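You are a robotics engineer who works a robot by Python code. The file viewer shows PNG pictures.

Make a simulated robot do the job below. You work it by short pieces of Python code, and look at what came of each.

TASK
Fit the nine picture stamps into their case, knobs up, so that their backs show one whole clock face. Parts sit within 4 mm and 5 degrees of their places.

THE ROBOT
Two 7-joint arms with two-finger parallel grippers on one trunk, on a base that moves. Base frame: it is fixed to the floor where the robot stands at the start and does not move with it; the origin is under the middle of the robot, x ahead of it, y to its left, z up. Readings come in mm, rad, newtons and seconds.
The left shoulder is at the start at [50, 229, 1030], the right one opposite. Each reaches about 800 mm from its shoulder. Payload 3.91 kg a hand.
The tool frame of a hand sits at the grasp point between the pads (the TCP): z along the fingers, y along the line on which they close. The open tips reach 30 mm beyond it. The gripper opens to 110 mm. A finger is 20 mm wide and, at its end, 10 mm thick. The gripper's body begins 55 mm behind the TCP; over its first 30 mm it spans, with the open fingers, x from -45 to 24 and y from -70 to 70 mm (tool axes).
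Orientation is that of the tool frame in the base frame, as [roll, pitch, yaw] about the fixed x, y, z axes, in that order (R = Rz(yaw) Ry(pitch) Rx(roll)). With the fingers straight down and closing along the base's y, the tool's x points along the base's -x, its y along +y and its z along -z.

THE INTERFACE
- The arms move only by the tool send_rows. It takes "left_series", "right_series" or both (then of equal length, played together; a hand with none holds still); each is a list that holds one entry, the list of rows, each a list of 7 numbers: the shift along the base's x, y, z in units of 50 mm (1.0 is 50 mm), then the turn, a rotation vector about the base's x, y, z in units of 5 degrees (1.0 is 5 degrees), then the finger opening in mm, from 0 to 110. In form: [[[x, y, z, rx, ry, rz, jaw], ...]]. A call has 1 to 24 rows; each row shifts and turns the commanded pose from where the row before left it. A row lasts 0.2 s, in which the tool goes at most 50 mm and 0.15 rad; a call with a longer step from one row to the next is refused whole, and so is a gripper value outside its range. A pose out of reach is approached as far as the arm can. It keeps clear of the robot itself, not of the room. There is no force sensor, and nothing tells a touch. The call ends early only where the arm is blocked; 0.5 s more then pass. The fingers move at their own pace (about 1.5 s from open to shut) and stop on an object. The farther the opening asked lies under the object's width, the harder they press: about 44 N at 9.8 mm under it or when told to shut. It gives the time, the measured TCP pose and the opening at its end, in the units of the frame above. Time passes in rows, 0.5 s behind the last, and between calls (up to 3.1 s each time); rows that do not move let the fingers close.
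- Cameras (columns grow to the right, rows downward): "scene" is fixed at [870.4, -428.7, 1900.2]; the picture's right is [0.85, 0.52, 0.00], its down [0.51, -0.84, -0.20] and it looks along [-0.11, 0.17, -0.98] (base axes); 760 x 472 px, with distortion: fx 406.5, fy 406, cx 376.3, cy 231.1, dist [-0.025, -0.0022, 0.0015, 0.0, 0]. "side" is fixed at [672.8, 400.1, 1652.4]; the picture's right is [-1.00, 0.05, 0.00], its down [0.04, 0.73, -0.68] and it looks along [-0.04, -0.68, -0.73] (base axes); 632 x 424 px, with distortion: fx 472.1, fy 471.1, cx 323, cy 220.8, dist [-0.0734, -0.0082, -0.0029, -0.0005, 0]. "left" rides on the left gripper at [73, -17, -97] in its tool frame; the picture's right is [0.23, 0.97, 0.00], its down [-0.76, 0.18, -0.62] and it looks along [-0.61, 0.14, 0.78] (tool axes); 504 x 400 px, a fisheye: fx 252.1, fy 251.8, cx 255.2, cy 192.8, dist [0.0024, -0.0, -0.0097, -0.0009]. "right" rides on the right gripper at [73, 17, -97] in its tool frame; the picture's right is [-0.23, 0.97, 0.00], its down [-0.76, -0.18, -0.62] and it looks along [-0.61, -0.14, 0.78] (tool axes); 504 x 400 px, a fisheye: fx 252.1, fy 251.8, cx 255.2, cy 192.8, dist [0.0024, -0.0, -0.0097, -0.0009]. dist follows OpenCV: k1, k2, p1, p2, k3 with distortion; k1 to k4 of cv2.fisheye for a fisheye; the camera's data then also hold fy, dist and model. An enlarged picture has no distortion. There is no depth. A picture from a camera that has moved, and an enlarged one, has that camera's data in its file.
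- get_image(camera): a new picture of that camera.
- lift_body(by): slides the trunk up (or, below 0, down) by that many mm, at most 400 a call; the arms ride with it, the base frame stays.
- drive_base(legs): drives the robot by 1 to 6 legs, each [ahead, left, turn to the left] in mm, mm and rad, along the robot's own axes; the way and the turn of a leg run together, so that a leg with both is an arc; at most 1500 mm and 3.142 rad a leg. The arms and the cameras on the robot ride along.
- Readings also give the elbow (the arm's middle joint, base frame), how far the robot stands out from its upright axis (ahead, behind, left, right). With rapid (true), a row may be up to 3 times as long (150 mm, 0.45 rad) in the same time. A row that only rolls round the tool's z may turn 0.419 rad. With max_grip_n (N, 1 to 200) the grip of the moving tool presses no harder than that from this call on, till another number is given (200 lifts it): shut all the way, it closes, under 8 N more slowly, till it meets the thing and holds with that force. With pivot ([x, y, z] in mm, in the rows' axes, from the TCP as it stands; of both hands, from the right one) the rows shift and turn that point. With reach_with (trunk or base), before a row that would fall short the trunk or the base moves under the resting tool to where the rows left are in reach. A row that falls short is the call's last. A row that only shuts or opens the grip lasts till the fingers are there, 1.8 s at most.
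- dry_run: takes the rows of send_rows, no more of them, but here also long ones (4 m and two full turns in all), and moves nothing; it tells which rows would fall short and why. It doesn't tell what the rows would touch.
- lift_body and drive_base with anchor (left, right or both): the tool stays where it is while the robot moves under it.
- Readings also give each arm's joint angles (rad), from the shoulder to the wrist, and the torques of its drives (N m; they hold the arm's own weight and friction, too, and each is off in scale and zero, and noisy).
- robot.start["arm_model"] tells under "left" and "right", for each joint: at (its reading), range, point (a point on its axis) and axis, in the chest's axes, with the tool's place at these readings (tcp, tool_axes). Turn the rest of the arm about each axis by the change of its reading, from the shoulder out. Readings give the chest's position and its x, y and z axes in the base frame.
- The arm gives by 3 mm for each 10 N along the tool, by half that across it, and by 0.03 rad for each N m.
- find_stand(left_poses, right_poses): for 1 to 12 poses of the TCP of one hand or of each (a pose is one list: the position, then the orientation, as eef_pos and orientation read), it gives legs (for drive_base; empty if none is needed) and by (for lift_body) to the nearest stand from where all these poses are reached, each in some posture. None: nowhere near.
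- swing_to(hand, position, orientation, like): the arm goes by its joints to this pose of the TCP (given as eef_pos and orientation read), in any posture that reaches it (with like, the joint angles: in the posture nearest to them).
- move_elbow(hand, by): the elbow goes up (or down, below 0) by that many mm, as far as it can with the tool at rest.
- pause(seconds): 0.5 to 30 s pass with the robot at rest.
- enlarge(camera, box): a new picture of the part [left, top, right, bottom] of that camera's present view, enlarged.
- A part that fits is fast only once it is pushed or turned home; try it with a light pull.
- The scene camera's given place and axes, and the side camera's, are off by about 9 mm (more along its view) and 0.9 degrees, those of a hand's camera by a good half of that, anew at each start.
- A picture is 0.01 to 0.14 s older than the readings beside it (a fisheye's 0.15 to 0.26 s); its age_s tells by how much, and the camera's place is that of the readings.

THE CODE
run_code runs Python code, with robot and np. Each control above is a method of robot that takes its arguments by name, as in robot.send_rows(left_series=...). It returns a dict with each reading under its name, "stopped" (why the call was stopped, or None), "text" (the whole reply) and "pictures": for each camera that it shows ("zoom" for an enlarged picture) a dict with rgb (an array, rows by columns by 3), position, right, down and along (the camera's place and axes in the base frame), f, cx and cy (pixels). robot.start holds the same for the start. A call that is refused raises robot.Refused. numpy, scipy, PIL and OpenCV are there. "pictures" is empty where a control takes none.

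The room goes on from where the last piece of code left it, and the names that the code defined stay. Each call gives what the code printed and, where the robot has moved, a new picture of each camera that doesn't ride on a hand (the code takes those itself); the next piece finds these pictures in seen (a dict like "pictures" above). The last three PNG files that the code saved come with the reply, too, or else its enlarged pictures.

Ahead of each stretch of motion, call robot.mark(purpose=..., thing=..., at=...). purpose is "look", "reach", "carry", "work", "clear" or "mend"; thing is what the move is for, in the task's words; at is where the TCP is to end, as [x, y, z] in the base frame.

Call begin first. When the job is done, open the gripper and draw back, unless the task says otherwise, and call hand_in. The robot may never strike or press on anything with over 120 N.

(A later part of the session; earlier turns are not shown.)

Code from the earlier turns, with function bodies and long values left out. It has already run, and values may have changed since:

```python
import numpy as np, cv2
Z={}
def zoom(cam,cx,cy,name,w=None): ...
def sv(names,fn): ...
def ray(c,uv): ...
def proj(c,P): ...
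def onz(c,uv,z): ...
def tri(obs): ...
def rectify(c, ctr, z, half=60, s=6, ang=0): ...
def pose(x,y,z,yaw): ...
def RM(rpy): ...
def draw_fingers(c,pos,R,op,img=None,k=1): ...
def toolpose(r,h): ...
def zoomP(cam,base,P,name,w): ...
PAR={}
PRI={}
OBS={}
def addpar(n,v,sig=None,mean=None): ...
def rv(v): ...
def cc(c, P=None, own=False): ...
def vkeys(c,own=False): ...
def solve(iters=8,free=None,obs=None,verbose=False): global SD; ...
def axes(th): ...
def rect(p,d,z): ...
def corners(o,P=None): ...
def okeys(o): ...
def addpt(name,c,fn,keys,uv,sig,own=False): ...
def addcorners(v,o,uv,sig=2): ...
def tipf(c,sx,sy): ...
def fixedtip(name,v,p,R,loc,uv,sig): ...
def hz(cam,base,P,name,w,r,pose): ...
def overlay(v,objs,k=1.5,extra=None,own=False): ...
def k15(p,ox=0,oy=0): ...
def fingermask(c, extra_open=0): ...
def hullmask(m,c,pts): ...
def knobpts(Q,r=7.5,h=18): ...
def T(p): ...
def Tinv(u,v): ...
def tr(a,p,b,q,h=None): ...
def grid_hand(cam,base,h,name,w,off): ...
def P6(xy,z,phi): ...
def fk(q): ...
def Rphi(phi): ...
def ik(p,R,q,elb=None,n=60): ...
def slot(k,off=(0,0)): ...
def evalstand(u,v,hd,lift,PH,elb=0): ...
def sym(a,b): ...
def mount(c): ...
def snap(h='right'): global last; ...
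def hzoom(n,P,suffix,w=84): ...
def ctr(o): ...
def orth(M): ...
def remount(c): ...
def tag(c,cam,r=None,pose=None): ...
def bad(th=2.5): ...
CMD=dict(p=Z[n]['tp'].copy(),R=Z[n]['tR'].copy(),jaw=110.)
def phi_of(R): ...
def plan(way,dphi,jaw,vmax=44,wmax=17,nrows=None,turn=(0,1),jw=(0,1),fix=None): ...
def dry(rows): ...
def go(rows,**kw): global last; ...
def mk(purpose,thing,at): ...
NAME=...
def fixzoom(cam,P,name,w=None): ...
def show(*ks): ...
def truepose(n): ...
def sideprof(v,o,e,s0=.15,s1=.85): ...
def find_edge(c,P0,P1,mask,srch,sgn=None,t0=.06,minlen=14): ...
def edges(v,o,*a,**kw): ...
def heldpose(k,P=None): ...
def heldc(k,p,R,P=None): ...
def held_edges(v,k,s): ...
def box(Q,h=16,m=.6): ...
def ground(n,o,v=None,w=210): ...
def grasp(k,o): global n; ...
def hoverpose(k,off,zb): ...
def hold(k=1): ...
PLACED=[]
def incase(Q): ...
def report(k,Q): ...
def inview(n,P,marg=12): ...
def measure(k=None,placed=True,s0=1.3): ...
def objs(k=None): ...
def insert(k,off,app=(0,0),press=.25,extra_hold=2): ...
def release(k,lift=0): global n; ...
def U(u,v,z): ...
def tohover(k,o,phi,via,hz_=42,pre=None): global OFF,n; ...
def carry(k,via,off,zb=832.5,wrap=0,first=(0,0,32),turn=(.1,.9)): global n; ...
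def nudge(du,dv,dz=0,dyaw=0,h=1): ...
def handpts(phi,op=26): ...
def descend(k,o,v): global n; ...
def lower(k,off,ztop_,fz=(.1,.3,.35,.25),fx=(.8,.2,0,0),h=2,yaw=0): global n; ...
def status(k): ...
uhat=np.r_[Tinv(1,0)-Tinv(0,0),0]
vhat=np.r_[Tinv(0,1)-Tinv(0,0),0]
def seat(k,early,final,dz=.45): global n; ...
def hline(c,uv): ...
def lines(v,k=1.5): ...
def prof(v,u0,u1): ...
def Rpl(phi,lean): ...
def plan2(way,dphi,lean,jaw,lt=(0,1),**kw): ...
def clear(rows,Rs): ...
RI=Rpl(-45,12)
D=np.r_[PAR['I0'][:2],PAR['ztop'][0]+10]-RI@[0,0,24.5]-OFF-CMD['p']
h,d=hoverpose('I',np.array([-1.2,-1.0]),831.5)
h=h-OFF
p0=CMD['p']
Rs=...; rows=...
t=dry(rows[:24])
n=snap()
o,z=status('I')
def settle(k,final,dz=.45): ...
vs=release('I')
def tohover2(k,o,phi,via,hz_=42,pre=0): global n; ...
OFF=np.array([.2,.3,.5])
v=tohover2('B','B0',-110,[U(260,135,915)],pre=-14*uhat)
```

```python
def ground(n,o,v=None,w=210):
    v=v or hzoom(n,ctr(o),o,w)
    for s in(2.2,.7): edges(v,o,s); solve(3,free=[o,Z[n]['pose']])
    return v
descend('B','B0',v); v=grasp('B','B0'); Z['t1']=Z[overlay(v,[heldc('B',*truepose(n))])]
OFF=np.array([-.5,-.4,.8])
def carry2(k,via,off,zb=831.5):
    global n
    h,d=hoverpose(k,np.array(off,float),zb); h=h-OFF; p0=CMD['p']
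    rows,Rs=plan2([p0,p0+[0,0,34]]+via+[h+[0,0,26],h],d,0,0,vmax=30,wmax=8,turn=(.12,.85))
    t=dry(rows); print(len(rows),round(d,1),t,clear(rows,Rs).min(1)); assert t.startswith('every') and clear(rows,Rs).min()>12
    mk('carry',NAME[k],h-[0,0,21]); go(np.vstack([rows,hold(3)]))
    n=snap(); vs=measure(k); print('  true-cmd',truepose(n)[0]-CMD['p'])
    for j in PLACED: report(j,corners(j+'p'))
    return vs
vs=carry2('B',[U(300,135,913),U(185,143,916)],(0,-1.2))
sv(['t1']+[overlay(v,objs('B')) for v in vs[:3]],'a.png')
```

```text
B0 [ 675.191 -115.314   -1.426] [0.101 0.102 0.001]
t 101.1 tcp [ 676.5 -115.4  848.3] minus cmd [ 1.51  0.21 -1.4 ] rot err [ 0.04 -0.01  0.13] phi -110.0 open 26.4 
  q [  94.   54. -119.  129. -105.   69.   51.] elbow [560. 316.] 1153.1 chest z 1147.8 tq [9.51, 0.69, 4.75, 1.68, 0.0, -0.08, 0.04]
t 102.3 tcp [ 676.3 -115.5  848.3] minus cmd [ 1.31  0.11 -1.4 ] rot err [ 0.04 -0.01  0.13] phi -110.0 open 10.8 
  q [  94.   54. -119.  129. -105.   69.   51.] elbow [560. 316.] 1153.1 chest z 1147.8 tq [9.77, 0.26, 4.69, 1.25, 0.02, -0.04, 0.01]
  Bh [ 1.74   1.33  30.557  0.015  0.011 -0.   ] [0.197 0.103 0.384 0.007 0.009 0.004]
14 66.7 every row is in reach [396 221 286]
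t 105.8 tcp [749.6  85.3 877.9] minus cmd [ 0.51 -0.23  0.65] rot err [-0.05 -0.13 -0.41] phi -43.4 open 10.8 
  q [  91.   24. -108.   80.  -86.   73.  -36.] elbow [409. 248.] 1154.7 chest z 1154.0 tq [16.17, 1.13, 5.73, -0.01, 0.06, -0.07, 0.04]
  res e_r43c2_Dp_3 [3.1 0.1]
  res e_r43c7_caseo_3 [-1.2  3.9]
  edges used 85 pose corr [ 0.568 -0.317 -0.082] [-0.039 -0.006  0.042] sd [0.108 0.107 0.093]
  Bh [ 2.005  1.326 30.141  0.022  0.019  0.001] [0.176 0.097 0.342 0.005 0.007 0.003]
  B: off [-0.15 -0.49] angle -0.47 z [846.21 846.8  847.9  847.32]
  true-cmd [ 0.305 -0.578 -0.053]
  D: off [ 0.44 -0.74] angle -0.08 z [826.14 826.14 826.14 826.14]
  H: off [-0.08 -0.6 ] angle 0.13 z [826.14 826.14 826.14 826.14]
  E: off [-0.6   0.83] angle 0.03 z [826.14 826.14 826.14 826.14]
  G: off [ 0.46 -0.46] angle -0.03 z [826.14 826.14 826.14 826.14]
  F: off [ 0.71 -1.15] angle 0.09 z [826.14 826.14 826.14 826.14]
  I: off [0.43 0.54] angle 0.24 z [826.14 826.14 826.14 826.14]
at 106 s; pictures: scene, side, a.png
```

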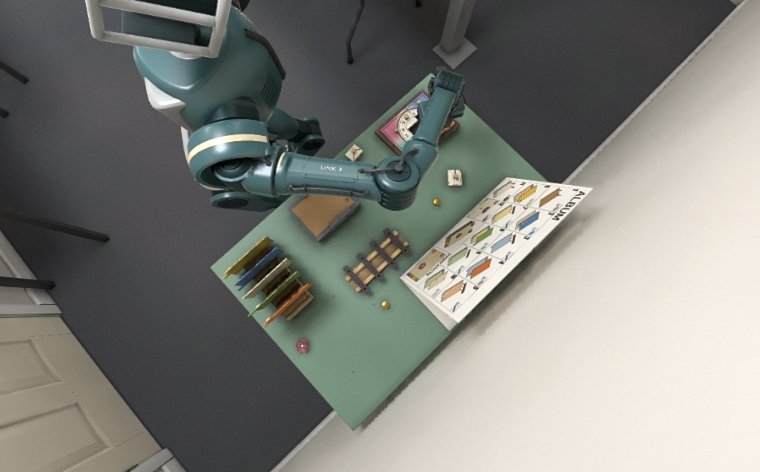

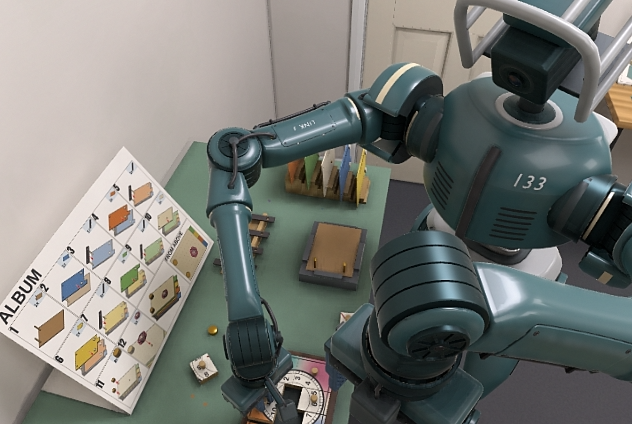

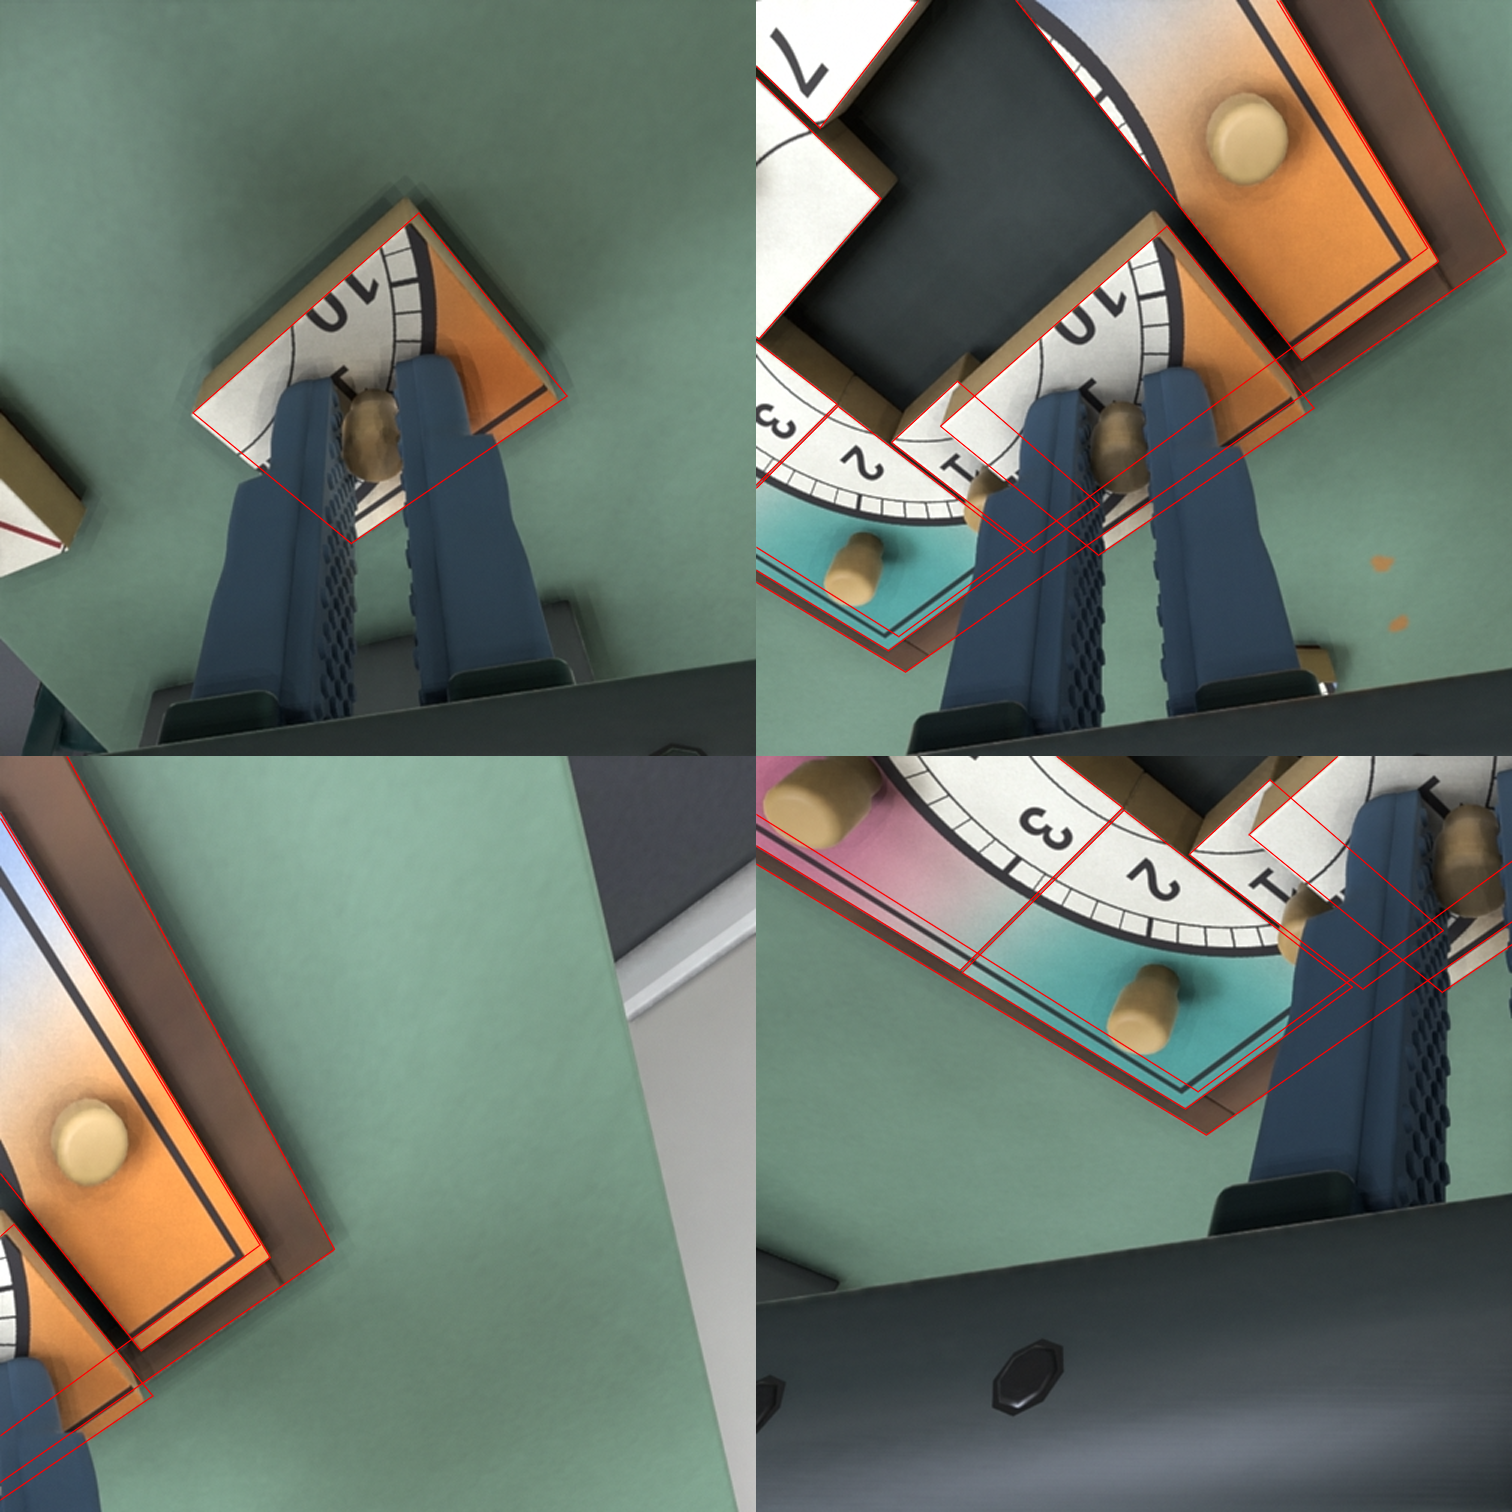

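```python
for n_ in list(OBS):
    if n_.endswith('_Bh_3') or n_ in('e_r43c7_caseo_3',): OBS.pop(n_)
m,s=PRI['Bh']; print(m); s[1]=.3
solve(4,free=['Bh']); show('Bh')
for v_ in(v,vs[0]): held_edges(v_,'B',.45)
solve(3); show('Bh'); report('B',heldc('B',*truepose(n)))
for n_,o in OBS.items():
    if '_Bh_' in n_: print(n_,np.round(o['f'](PAR),1))
sv([overlay(v,[heldc('B',*truepose(v))],2),overlay(vs[0],objs('B'),2)],'a.png')
```

```text
[-0.4    0.    31.588  0.     0.     0.   ]
  Bh [ 0.58   0.052 31.818 -0.001  0.001 -0.003] [0.272 0.205 0.398 0.007 0.009 0.004]
  Bh [ 0.418 -0.106 31.695 -0.014  0.013 -0.013] [0.181 0.095 0.342 0.005 0.007 0.003]
  B: off [1.88 0.22] angle 0.35 z [845.94 844.97 845.05 846.02]
e_r42h_Bh_0 [-0.1 -0.2]
e_r42h_Bh_1 [0.  0.2]
e_r42h_Bh_2 [-0.8  0.4]
e_r42h_Bh_3 [ 0.9 -1.4]
e_r43h_Bh_0 [ 0.1 -0.3]
e_r43h_Bh_1 [0.2 0.5]
e_r43h_Bh_2 [-1.2  0.6]
e_r43h_Bh_3 [ 1.2 -0.3]
at 106 s; pictures: none, as the robot has not moved
```

```python
Q=heldc('B',*truepose(n)); va=hzoom(n,(Q[0]+Q[3])/2,'za',100); vb=hzoom(n,(Q[2]*.8+Q[1]*.2),'zb',84)
nrm=np.cross(Q[3]-Q[0],Q[1]-Q[0]); nrm/=np.linalg.norm(nrm); nrm*=np.sign(nrm[2])
Z['ta']=Z[overlay(va,[])]; Z['tb']=Z[overlay(vb,[])]
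sv(['ta','tb',overlay(va,[Q,Q-14*nrm,'Ep']),overlay(vb,[Q,Q-14*nrm,'Ip'])],'a.png')
```

```text
at 106 s; pictures: a.png
```

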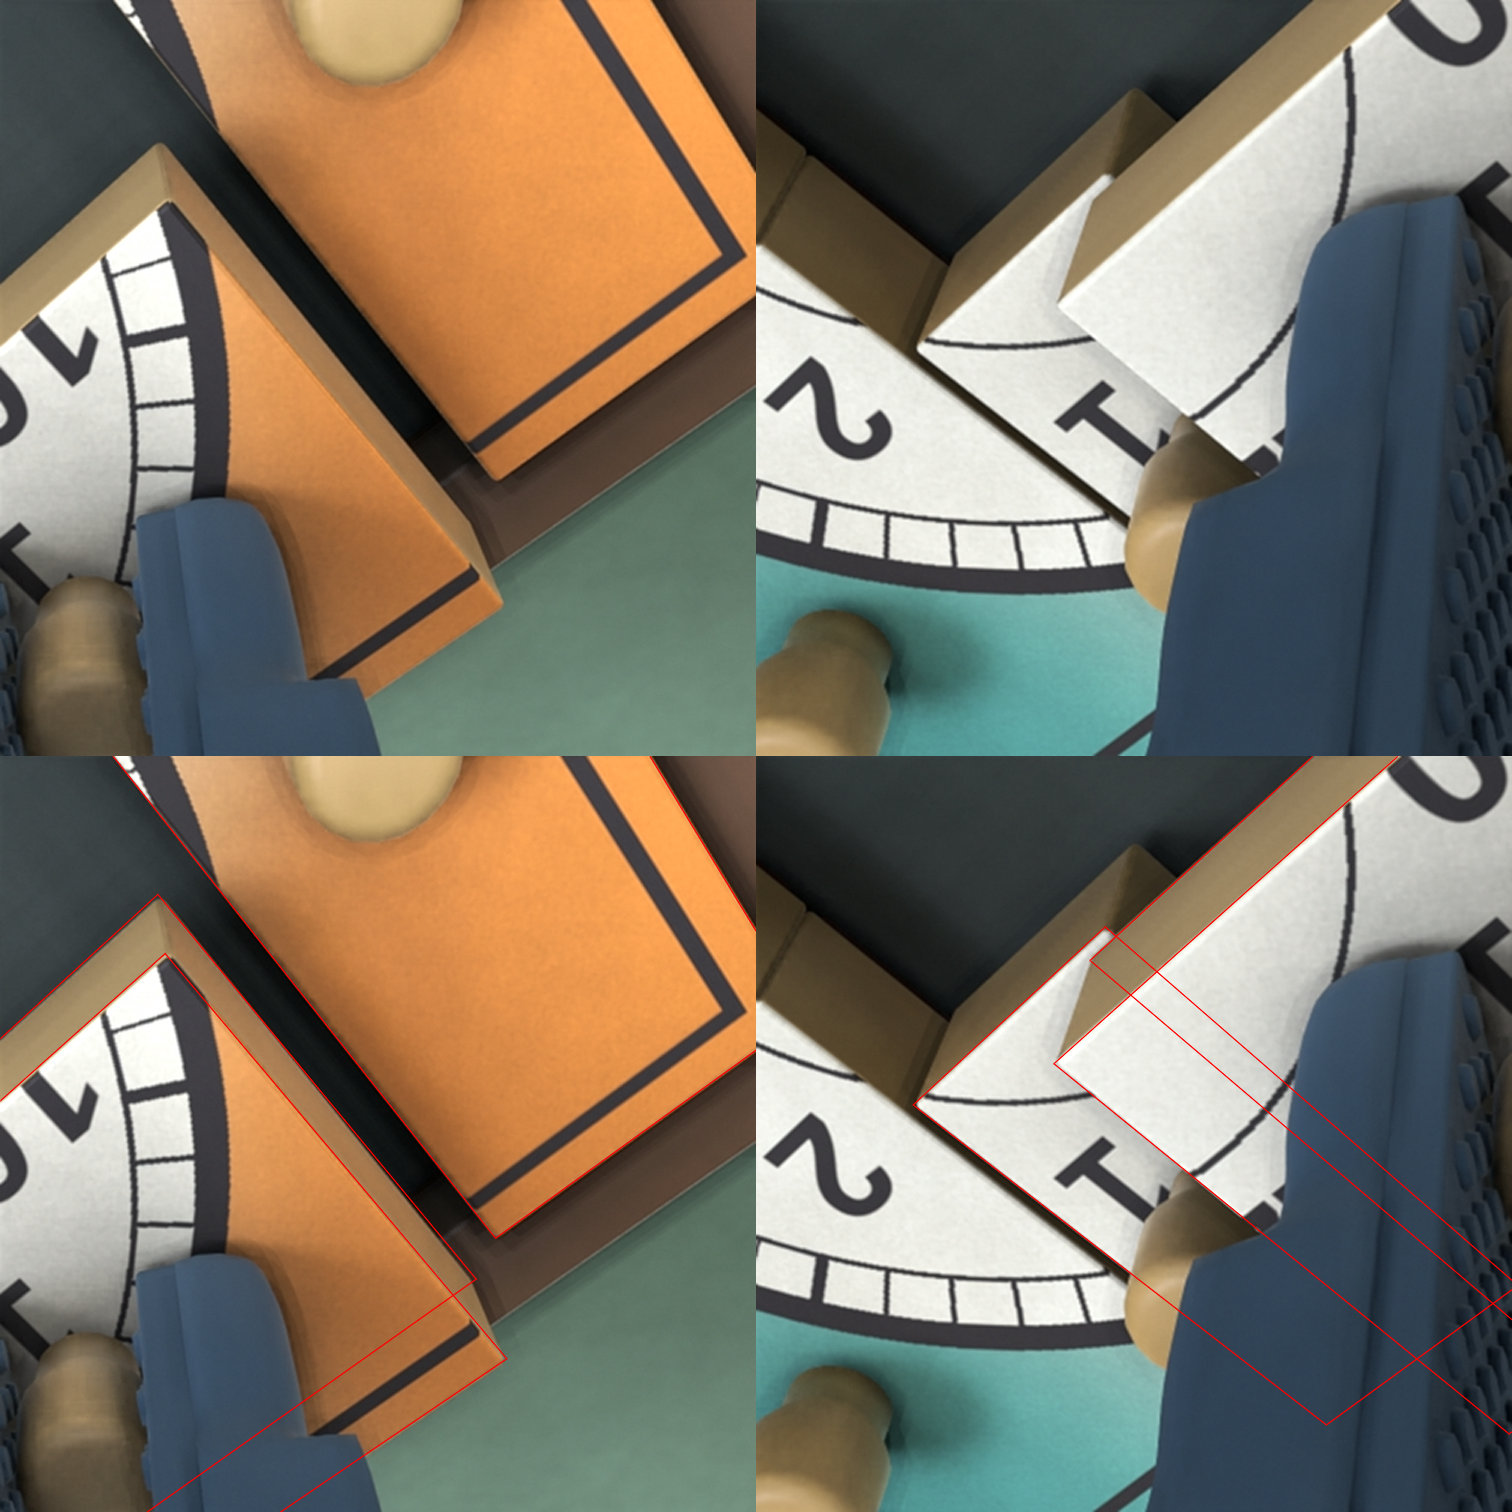

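```python
def held_edges(v,k,s):
    c=Z[v]; edges(v,k+'h',s,fn=lambda P:heldc(k,c['tp'],c['tR'],P),keys=[k+'h','dim_'+k],own=True,skip=(3,) if k=='B' and not v.endswith('za') else ())
for n_ in list(OBS):
    if n_.endswith('_Bh_3'): OBS.pop(n_)
solve(3,free=['Bh'])
for v_ in(va,vb): held_edges(v_,'B',.4)
solve(3); show('Bh'); report('B',heldc('B',*truepose(n)))
MEAN=np.array([-.3,0,0])
def relax():
    d=(truepose(n)[0]-CMD['p']-MEAN)*.4; rt,up=axes(PAR['case'][2]); return np.array([d@rt,d@up])
print(relax())
vs=lower('B',np.array([-.1,-.8])+relax(),838.3)
sv([overlay(v,objs('B')) for v in vs[:2]],'a.png')
```

```text
Bh [ 0.25  -0.142 31.913 -0.01   0.003 -0.006] [0.162 0.095 0.298 0.005 0.007 0.003]
  B: off [2.   0.35] angle -0.02 z [845.65 845.13 844.91 845.43]
[0.164 0.297]
  correction [-0.33  2.09 -6.98] yaw 0.02
t 107.1 tcp [748.7  87.5 869.7] minus cmd [-0.06 -0.11 -0.57] rot err [-0.05 -0.13 -0.43] phi -43.3 open 10.8 
  q [  90.   23. -108.   79.  -86.   73.  -37.] elbow [405. 246.] 1148.8 chest z 1154.0 tq [15.61, 0.36, 5.66, -0.31, 0.06, -0.09, 0.02]
  res e_r44c2_caseo_3 [3.  1.1]
  res e_r44c2_Dp_0 [2.4 3.1]
  res e_r44c7_caseo_3 [-0.8  4.2]
  edges used 84 pose corr [ 0.069 -0.508  0.474] [-0.03   0.034  0.054] sd [0.103 0.103 0.091]
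  Bh [ 0.251 -0.155 31.932 -0.009  0.003 -0.006] [0.158 0.095 0.294 0.004 0.007 0.003]
  B: off [-0.19 -0.45] angle -0.05 z [839.23 838.72 838.46 838.97]
  true-cmd [ 0.406 -0.336  0.502]
at 107 s; pictures: scene, side, a.png
```

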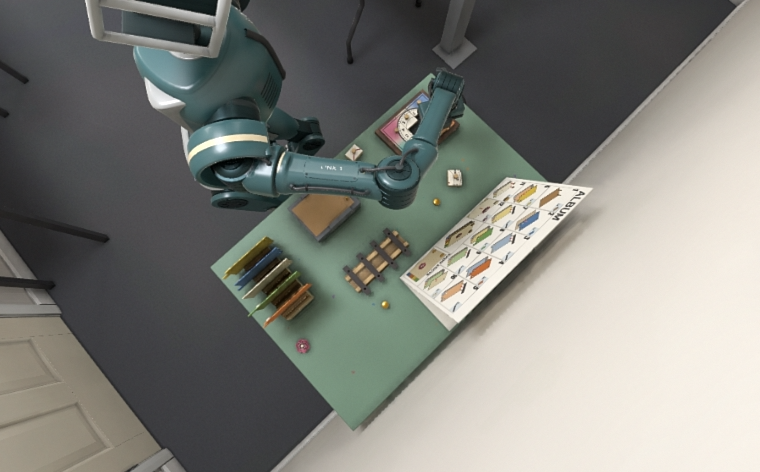

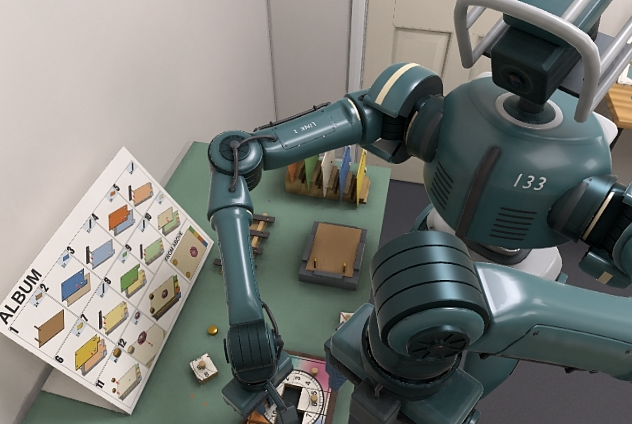

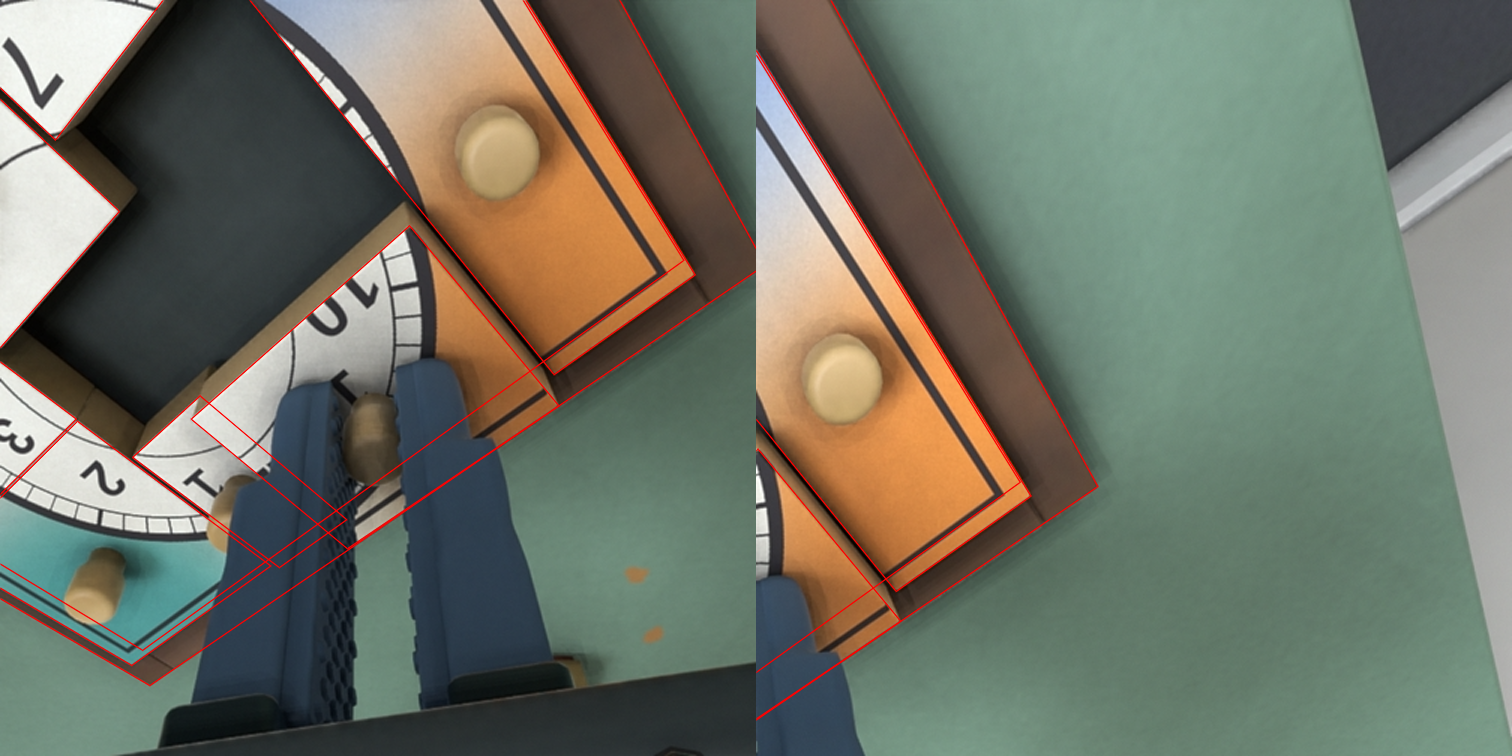

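```python
vs=seat('B',(None,-.7),(-.1,.65),dz=.5)
sv([overlay(v,objs('B')) for v in vs[:2]],'a.png')
```

```text
correction [ -0.24   0.06 -11.98] [ 1.28 -0.44  0.  ] yaw 0.05
t 108.8 tcp [750.1  87.6 858.8] minus cmd [0.29 0.36 0.51] rot err [-0.13 -0.13  0.04] phi -43.3 open 10.8 
  q [  89.   23. -108.   78.  -87.   72.  -37.] elbow [405. 243.] 1142.7 chest z 1154.0 tq [15.85, 1.17, 5.61, -0.05, 0.05, -0.07, 0.02]
  res e_r45c2_caseo_3 [3.4 1.2]
  res e_r45c7_caseo_3 [-1.   4.4]
  edges used 79 pose corr [0.685 0.126 0.055] [0.036 0.002 0.012] sd [0.098 0.099 0.087]
  Bh [ 0.243 -0.153 31.939 -0.009  0.002 -0.006] [0.155 0.094 0.291 0.004 0.006 0.003]
  B: off [-0.46  0.25] angle 0.44 z [827.52 827.07 826.81 827.25]
  true-cmd [0.094 0.121 0.814]
at 109 s; pictures: scene, side, a.png
```

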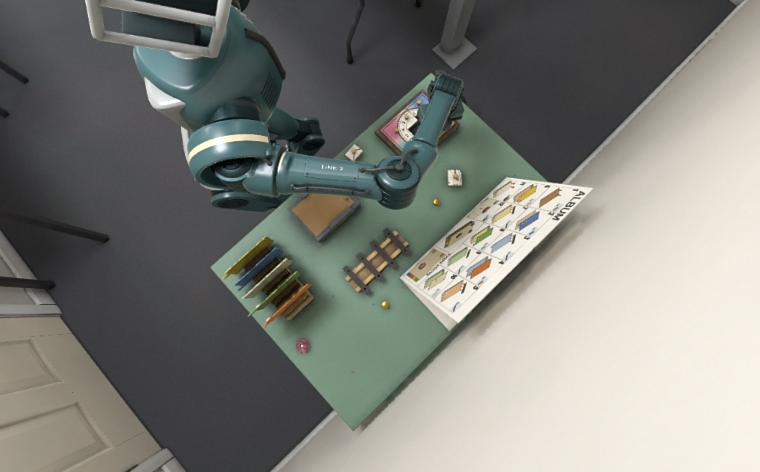

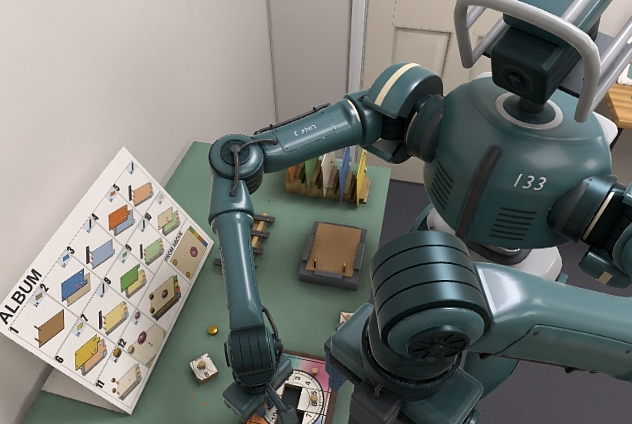

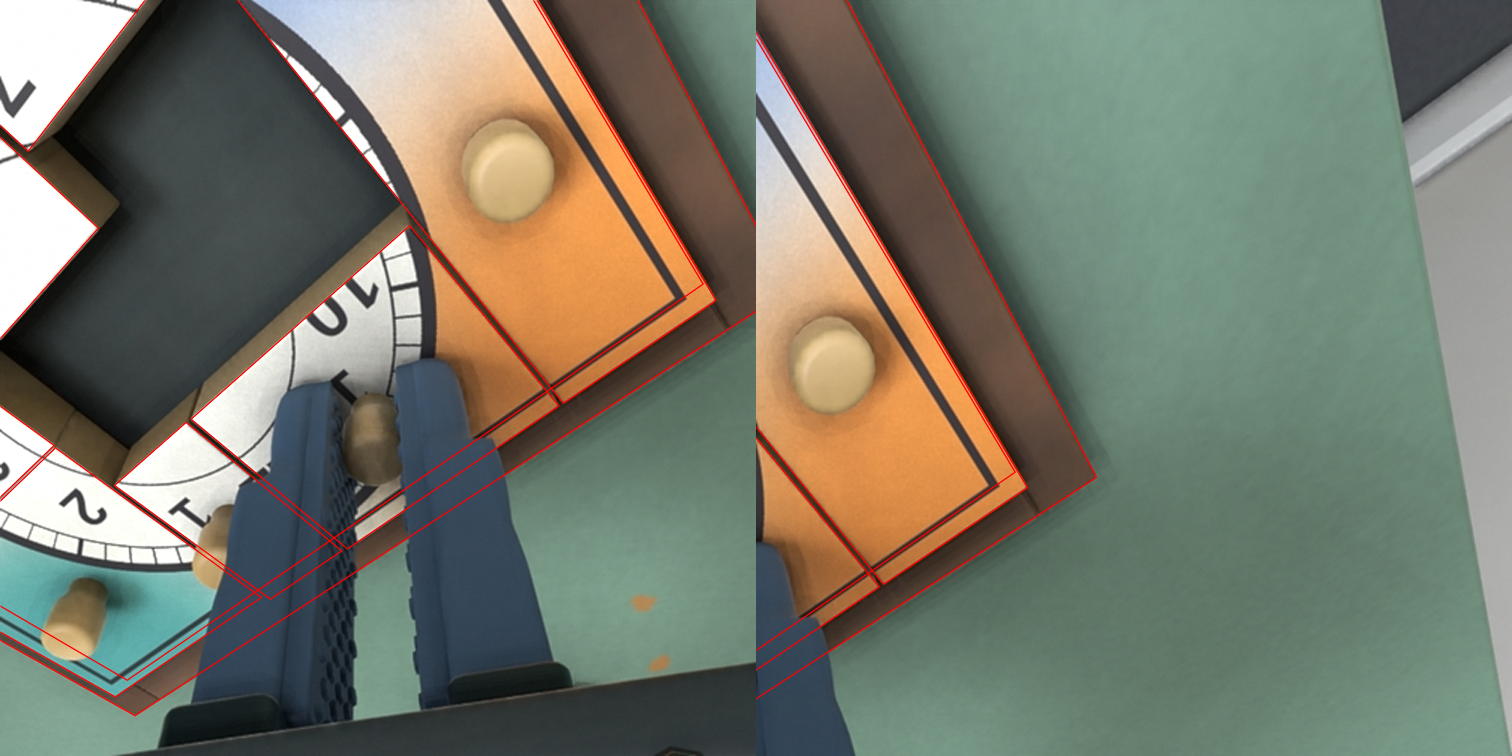

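```python
nudge(.1,.5,-.5,-.25,h=1)
vs=release('B'); Z['t1']=Z[overlay(vs[0],objs())]
OFF=np.array([.2,0,.3])
v=tohover2('C','C0',-43,[U(160,200,912)],pre=-14*vhat-5*uhat)
sv(['t1',overlay(v,['C0']),'t_full'],'a.png')
```

```text
t 109.3 tcp [750.2  87.6 858.8] minus cmd [-0.06  0.58  1.01] rot err [-0.09 -0.25 -0.11] phi -43.5 open 10.8 
  q [  89.   23. -108.   78.  -87.   72.  -37.] elbow [405. 243.] 1142.7 chest z 1154.0 tq [15.48, 0.72, 5.64, -0.41, 0.05, -0.11, 0.04]
t 109.9 tcp [750.2  87.6 858.7] minus cmd [-0.06  0.58  0.91] rot err [-0.01 -0.17 -0.11] phi -43.5 open 25.5 
  q [  89.   23. -108.   78.  -87.   72.  -37.] elbow [404. 247.] 1141.0 chest z 1154.0 tq [15.67, 0.64, 5.51, -0.11, 0.05, -0.09, 0.02]
  res e_r46c2_caseo_3 [3.3 1.1]
  res e_r46c2_Dp_0 [3.3 3.1]
  res e_r46c14_caseo_3 [-1.4  4.1]
  edges used 83 pose corr [ 0.238 -0.169  0.158] [-0.025  0.031  0.005] sd [0.097 0.096 0.086]
  D: off [ 0.46 -0.78] angle -0.06 z [826.32 826.32 826.32 826.32]
  H: off [-0.1 -0.6] angle 0.12 z [826.32 826.32 826.32 826.32]
  E: off [-0.63  0.82] angle 0.03 z [826.32 826.32 826.32 826.32]
  G: off [ 0.45 -0.46] angle -0.03 z [826.32 826.32 826.32 826.32]
  F: off [ 0.73 -1.15] angle 0.05 z [826.32 826.32 826.32 826.32]
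  I: off [0.45 0.49] angle 0.15 z [826.32 826.32 826.32 826.32]
  B: off [-0.27  0.24] angle -0.23 z [826.32 826.32 826.32 826.32]
8 every row is in reach [259 138 423]
t 111.9 tcp [868.2  -3.8 891.2] minus cmd [ 0.22 -2.94 -0.7 ] rot err [-0.27  0.07 -0.07] phi -43.0 open 25.5 
  q [  92.   40. -106.   77.  -85.   76.  -56.] elbow [483. 296.] 1156.3 chest z 1154.0 tq [15.43, -0.01, 5.68, -0.55, 0.03, -0.02, 0.07]
at 112 s; pictures: scene, side, a.png
```

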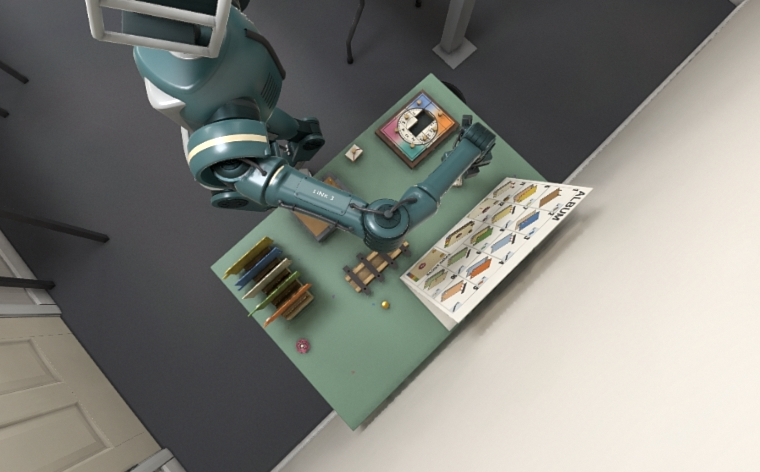

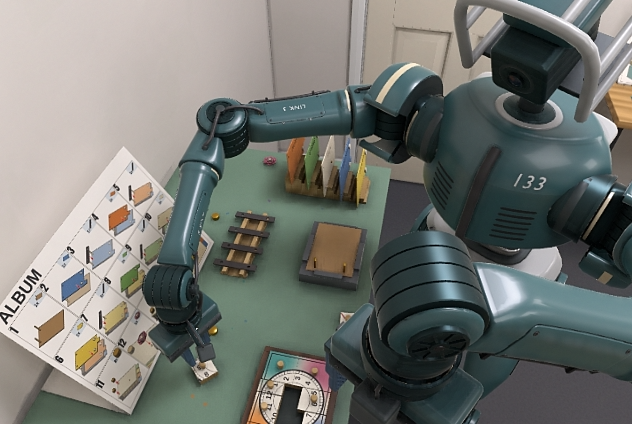

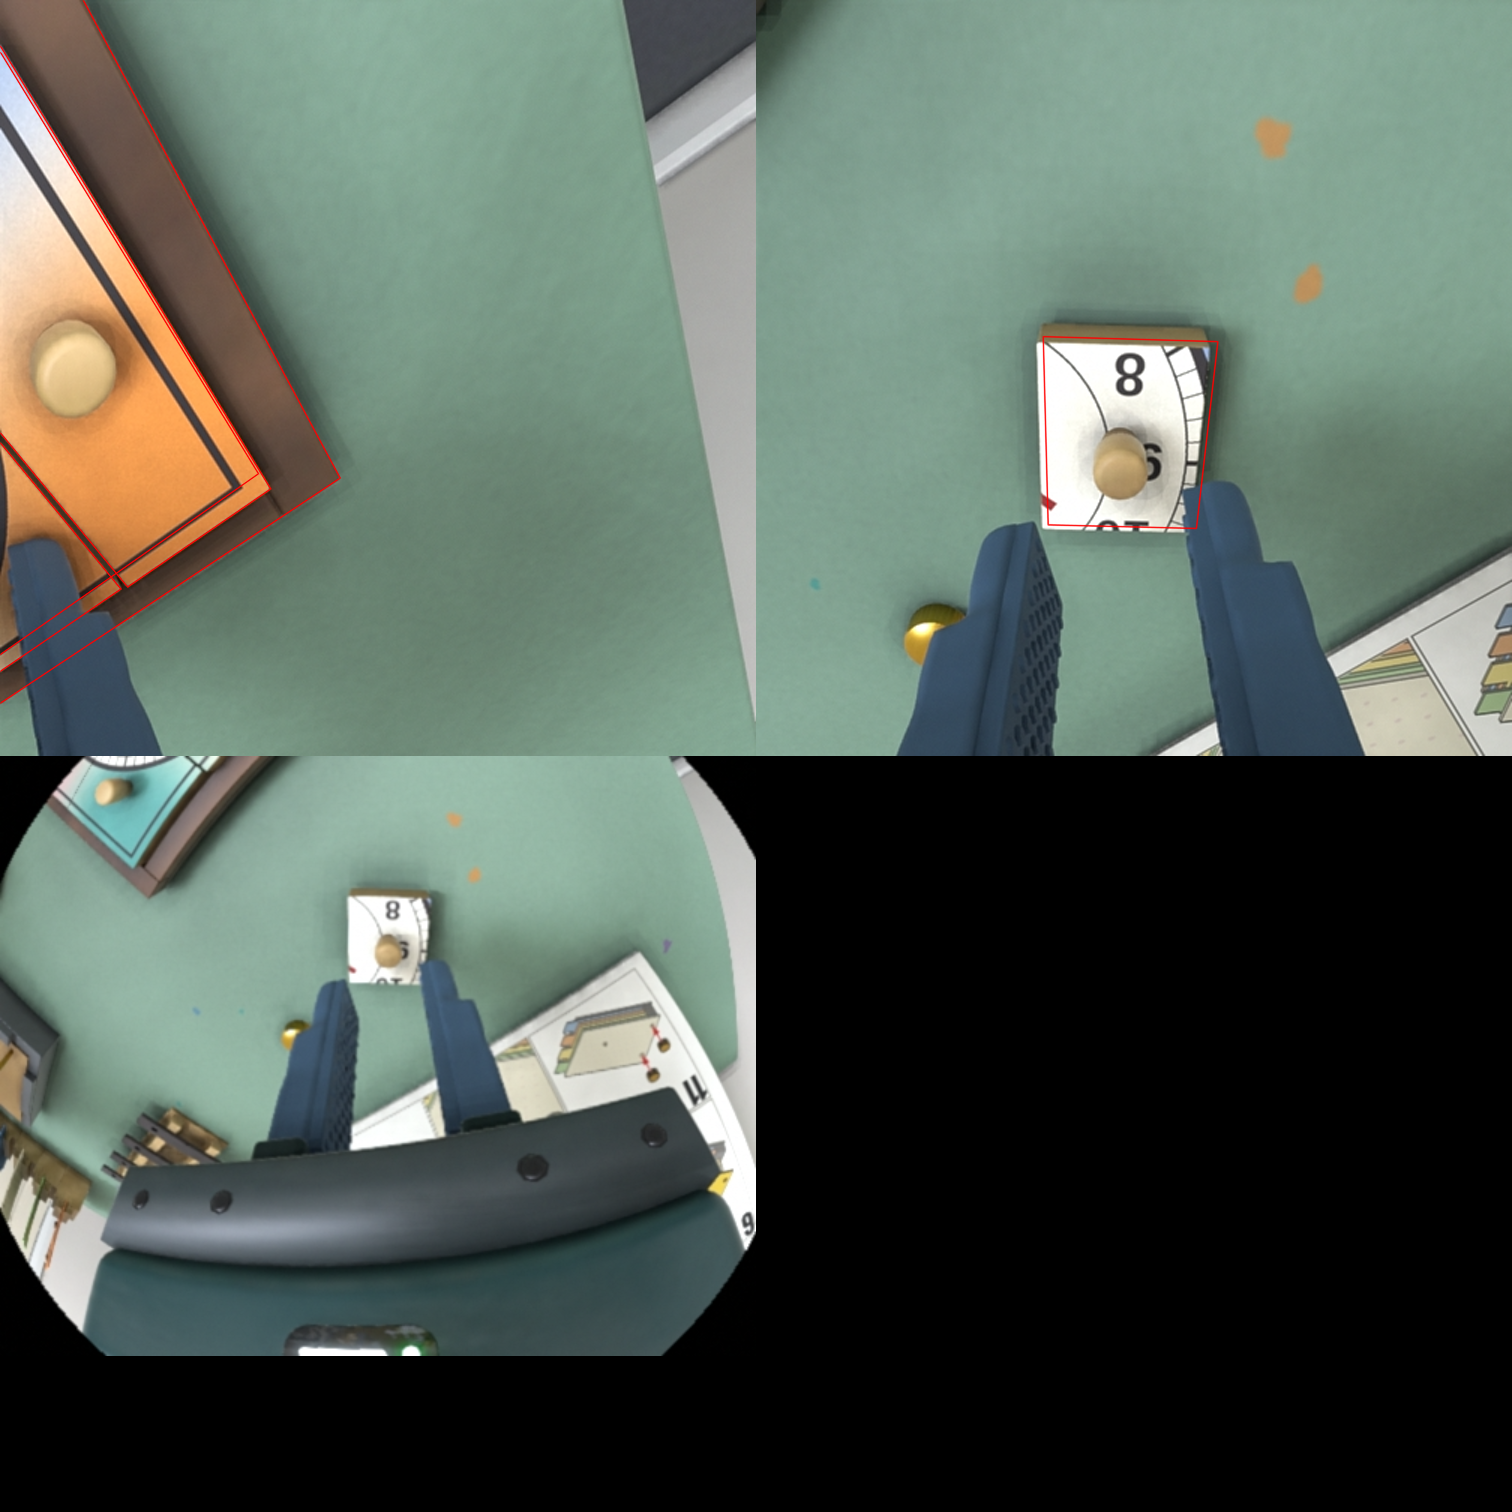

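```python
PRI[Z[n]['pose']]=(np.zeros(6),np.array([2.5,2.5,2.5,.002,.002,.002]))
descend('C','C0',v); v=grasp('C','C0'); Z['t1']=Z[overlay(v,[heldc('C',*truepose(n))])]
OFF=np.array([-.3,.3,.6])
vs=carry2('C',[U(178,240,912),U(142,135,916)],(-.1,-.2))
sv(['t1']+[overlay(v,objs('C')) for v in vs[:3]],'a.png')
```

```text
C0 [868.18   -0.862  -1.01 ] [0.108 0.111 0.002]
t 113.2 tcp [869.3  -2.2 850.1] minus cmd [ 1.32 -1.34  0.2 ] rot err [-0.19  0.16 -0.18] phi -43.0 open 25.5 
  q [  88.   38. -108.   74.  -86.   71.  -57.] elbow [476. 290.] 1139.1 chest z 1154.8 tq [14.82, 0.44, 5.39, -0.51, 0.1, -0.17, -0.05]
t 114.3 tcp [869.3  -2.2 849.9] minus cmd [ 1.32 -1.34  0.  ] rot err [-0.19  0.16 -0.18] phi -43.0 open 10.5 
  q [  88.   38. -108.   74.  -86.   71.  -57.] elbow [476. 290.] 1139.1 chest z 1154.8 tq [15.24, 0.93, 5.38, -0.21, 0.09, -0.09, 0.01]
  Ch [ 0.755 -0.154 33.258 -0.003 -0.009 -0.009] [0.218 0.125 0.437 0.01  0.014 0.006]
12 42.3 every row is in reach [259 126 423]
t 117.4 tcp [708.  107.4 880.8] minus cmd [-0.11 -0.37  0.64] rot err [ 0.28 -0.02 -0.19] phi -0.7 open 10.4 
  q [  89.   19. -105.   80.  -88.   75.  -74.] elbow [389. 230.] 1147.2 chest z 1156.4 tq [16.01, 1.09, 5.81, 0.09, 0.1, -0.08, 0.02]
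  edges used 94 pose corr [-0.388  0.27  -0.247] [-0.109  0.001  0.074] sd [0.108 0.1   0.089]
  Ch [ 0.871 -0.077 32.943 -0.004 -0.01  -0.006] [0.192 0.102 0.39  0.009 0.014 0.005]
  C: off [ 0.61 -1.22] angle -0.10 z [848.34 847.92 847.66 848.08]
  true-cmd [-1.281 -0.395  0.786]
  D: off [ 0.48 -0.79] angle -0.05 z [826.29 826.29 826.29 826.29]
  H: off [-0.11 -0.6 ] angle 0.11 z [826.29 826.29 826.29 826.29]
  E: off [-0.63  0.83] angle 0.03 z [826.29 826.29 826.29 826.29]
  G: off [ 0.46 -0.46] angle -0.03 z [826.29 826.29 826.29 826.29]
  F: off [ 0.73 -1.14] angle 0.04 z [826.29 826.29 826.29 826.29]
  I: off [0.45 0.49] angle 0.13 z [826.29 826.29 826.29 826.29]
  B: off [-0.26  0.25] angle -0.24 z [826.29 826.29 826.29 826.29]
at 117 s; pictures: scene, side, a.png
```

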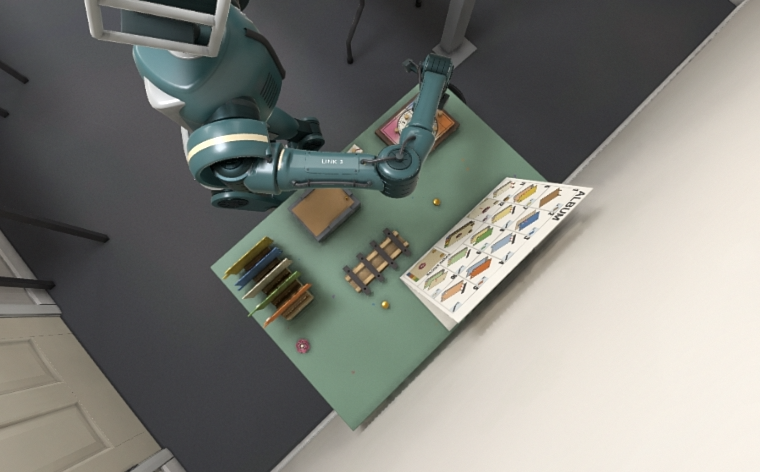

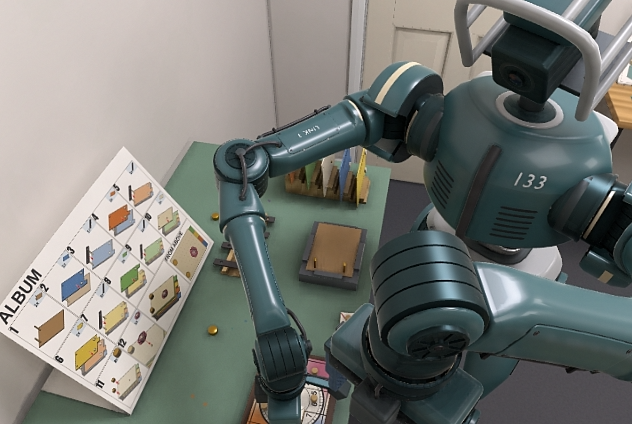

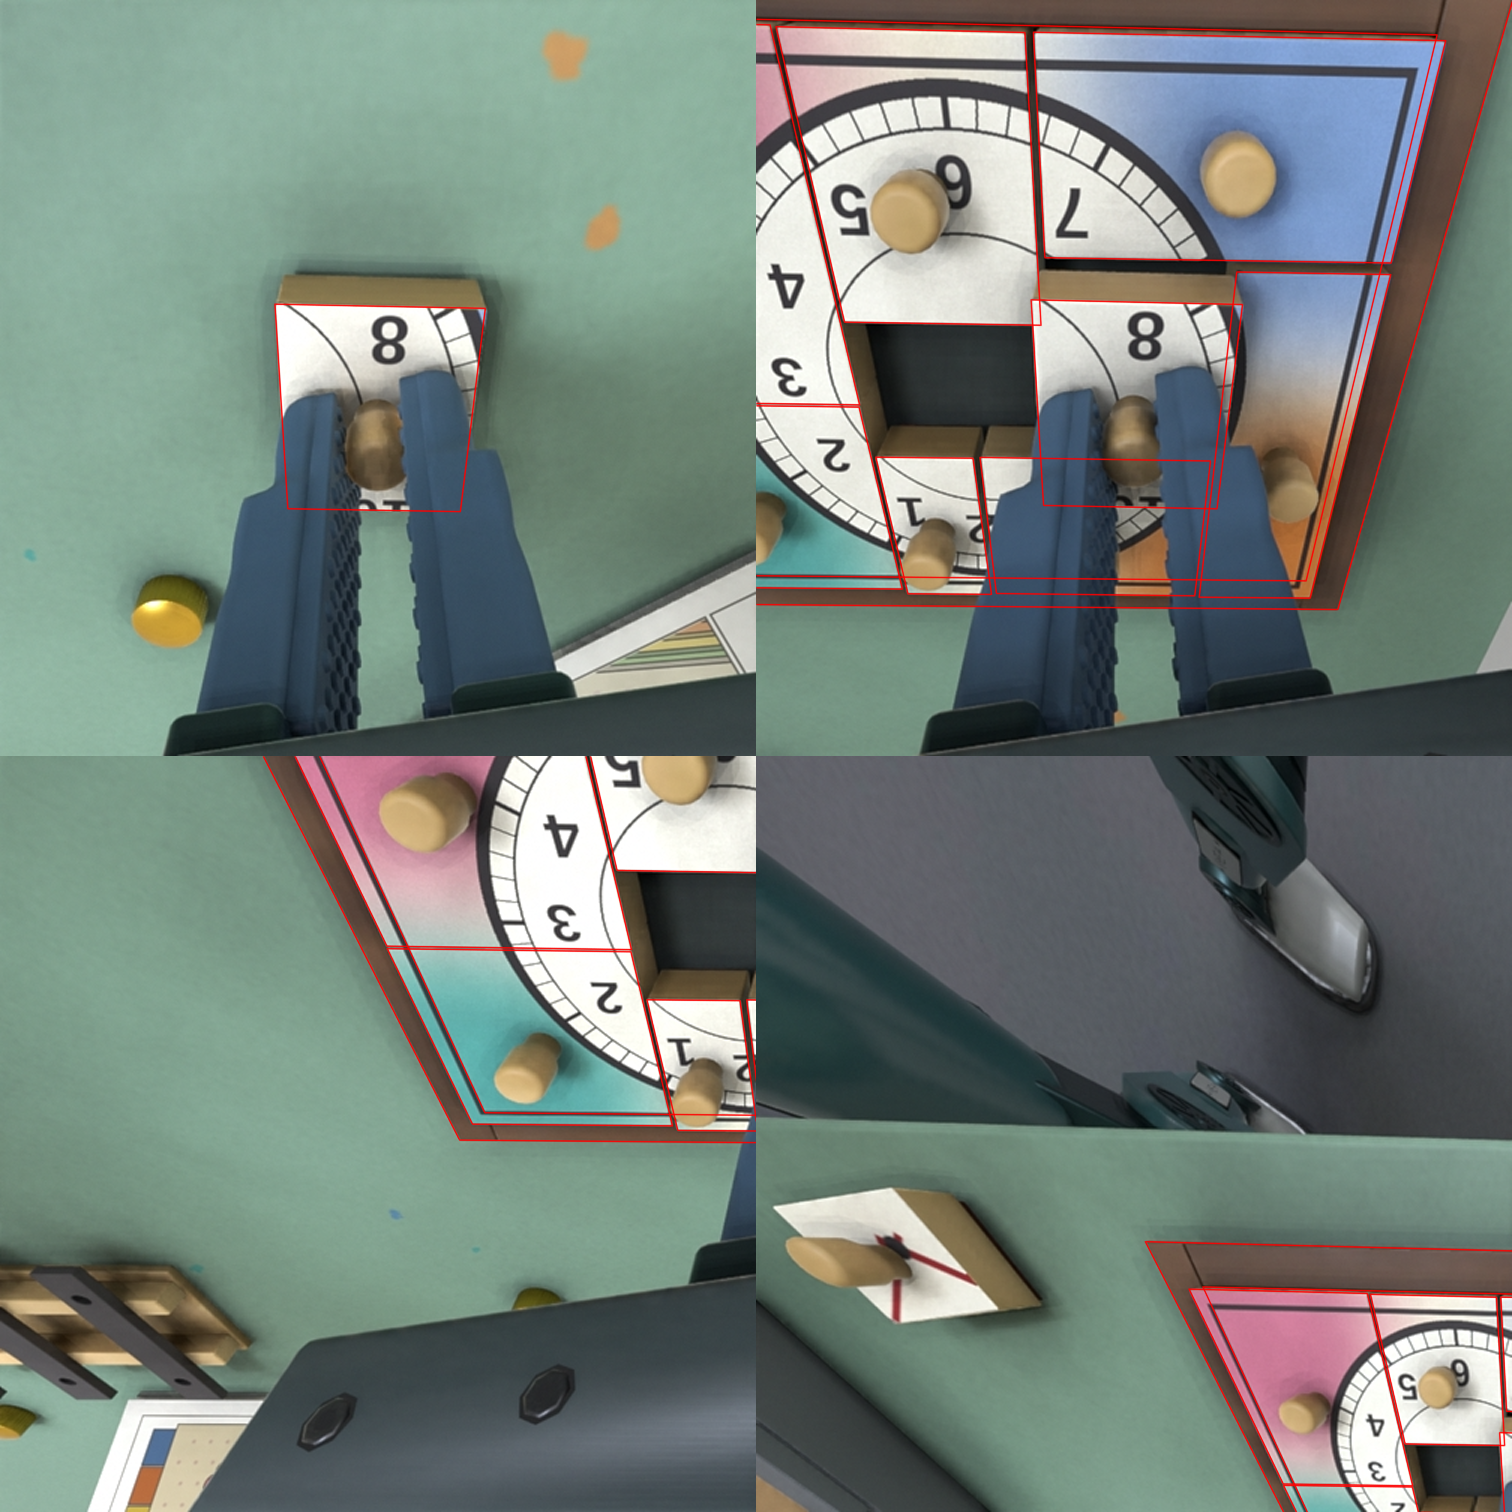

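```python
print(relax())
vs=lower('C',np.array([-.1,-.25])+relax()*.7,838.3)
o,z=status('C'); print(o,z)
if z<839.6 and abs(o[0]+.1)<1.4 and abs(o[1]+.18)<1.25:
    vs=seat('C',(None,-.15),(-1.2,-.15),dz=.3)
sv([overlay(v,objs('C')) for v in vs[:2]],'a.png')
```

```text
[ 0.254 -0.338]
  correction [ 0.84  0.33 -9.7 ] yaw 0.1
t 118.7 tcp [708.4 108.4 870.1] minus cmd [-0.56  0.31 -0.36] rot err [ 0.28 -0.02 -0.29] phi -0.6 open 10.4 
  q [  88.   19. -105.   79.  -89.   74.  -74.] elbow [389. 230.] 1140.9 chest z 1156.4 tq [15.78, 0.44, 5.82, 0.05, 0.07, -0.06, 0.03]
  res e_r50h_Ch_3 [ 8.8 -5.3]
  res e_r50c13_Dp_0 [3.  2.9]
  edges used 114 pose corr [ 0.517 -0.23  -0.298] [-0.106 -0.024  0.06 ] sd [0.103 0.096 0.085]
  Ch [ 0.787 -0.091 32.867 -0.006 -0.024 -0.009] [0.174 0.093 0.344 0.009 0.009 0.004]
  C: off [-0.55  0.47] angle 0.05 z [838.17 837.53 836.73 837.37]
  true-cmd [-0.275 -0.022 -0.141]
[-0.545  0.475] 837.449804204616
  correction [ -0.6    0.16 -10.87] [0.17 0.63 0.  ] yaw -0.05
t 120.5 tcp [709.2 107.8 859.5] minus cmd [ 0.68 -1.08 -0.09] rot err [ 0.28 -0.02 -0.24] phi -0.6 open 10.4 
  q [  87.   18. -106.   78.  -89.   73.  -74.] elbow [384. 227.] 1134.1 chest z 1156.4 tq [15.29, 0.51, 5.69, -0.23, 0.08, -0.1, -0.04]
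  edges used 128 pose corr [-0.103  0.188  0.152] [-0.089  0.02   0.026] sd [0.098 0.092 0.08 ]
  Ch [ 0.716 -0.15  33.19  -0.009 -0.019 -0.01 ] [0.163 0.086 0.321 0.008 0.007 0.004]
  C: off [-1.13  0.68] angle 0.04 z [826.82 826.12 825.54 826.23]
  true-cmd [ 0.422 -0.251 -0.222]
at 121 s; pictures: scene, side, a.png
```

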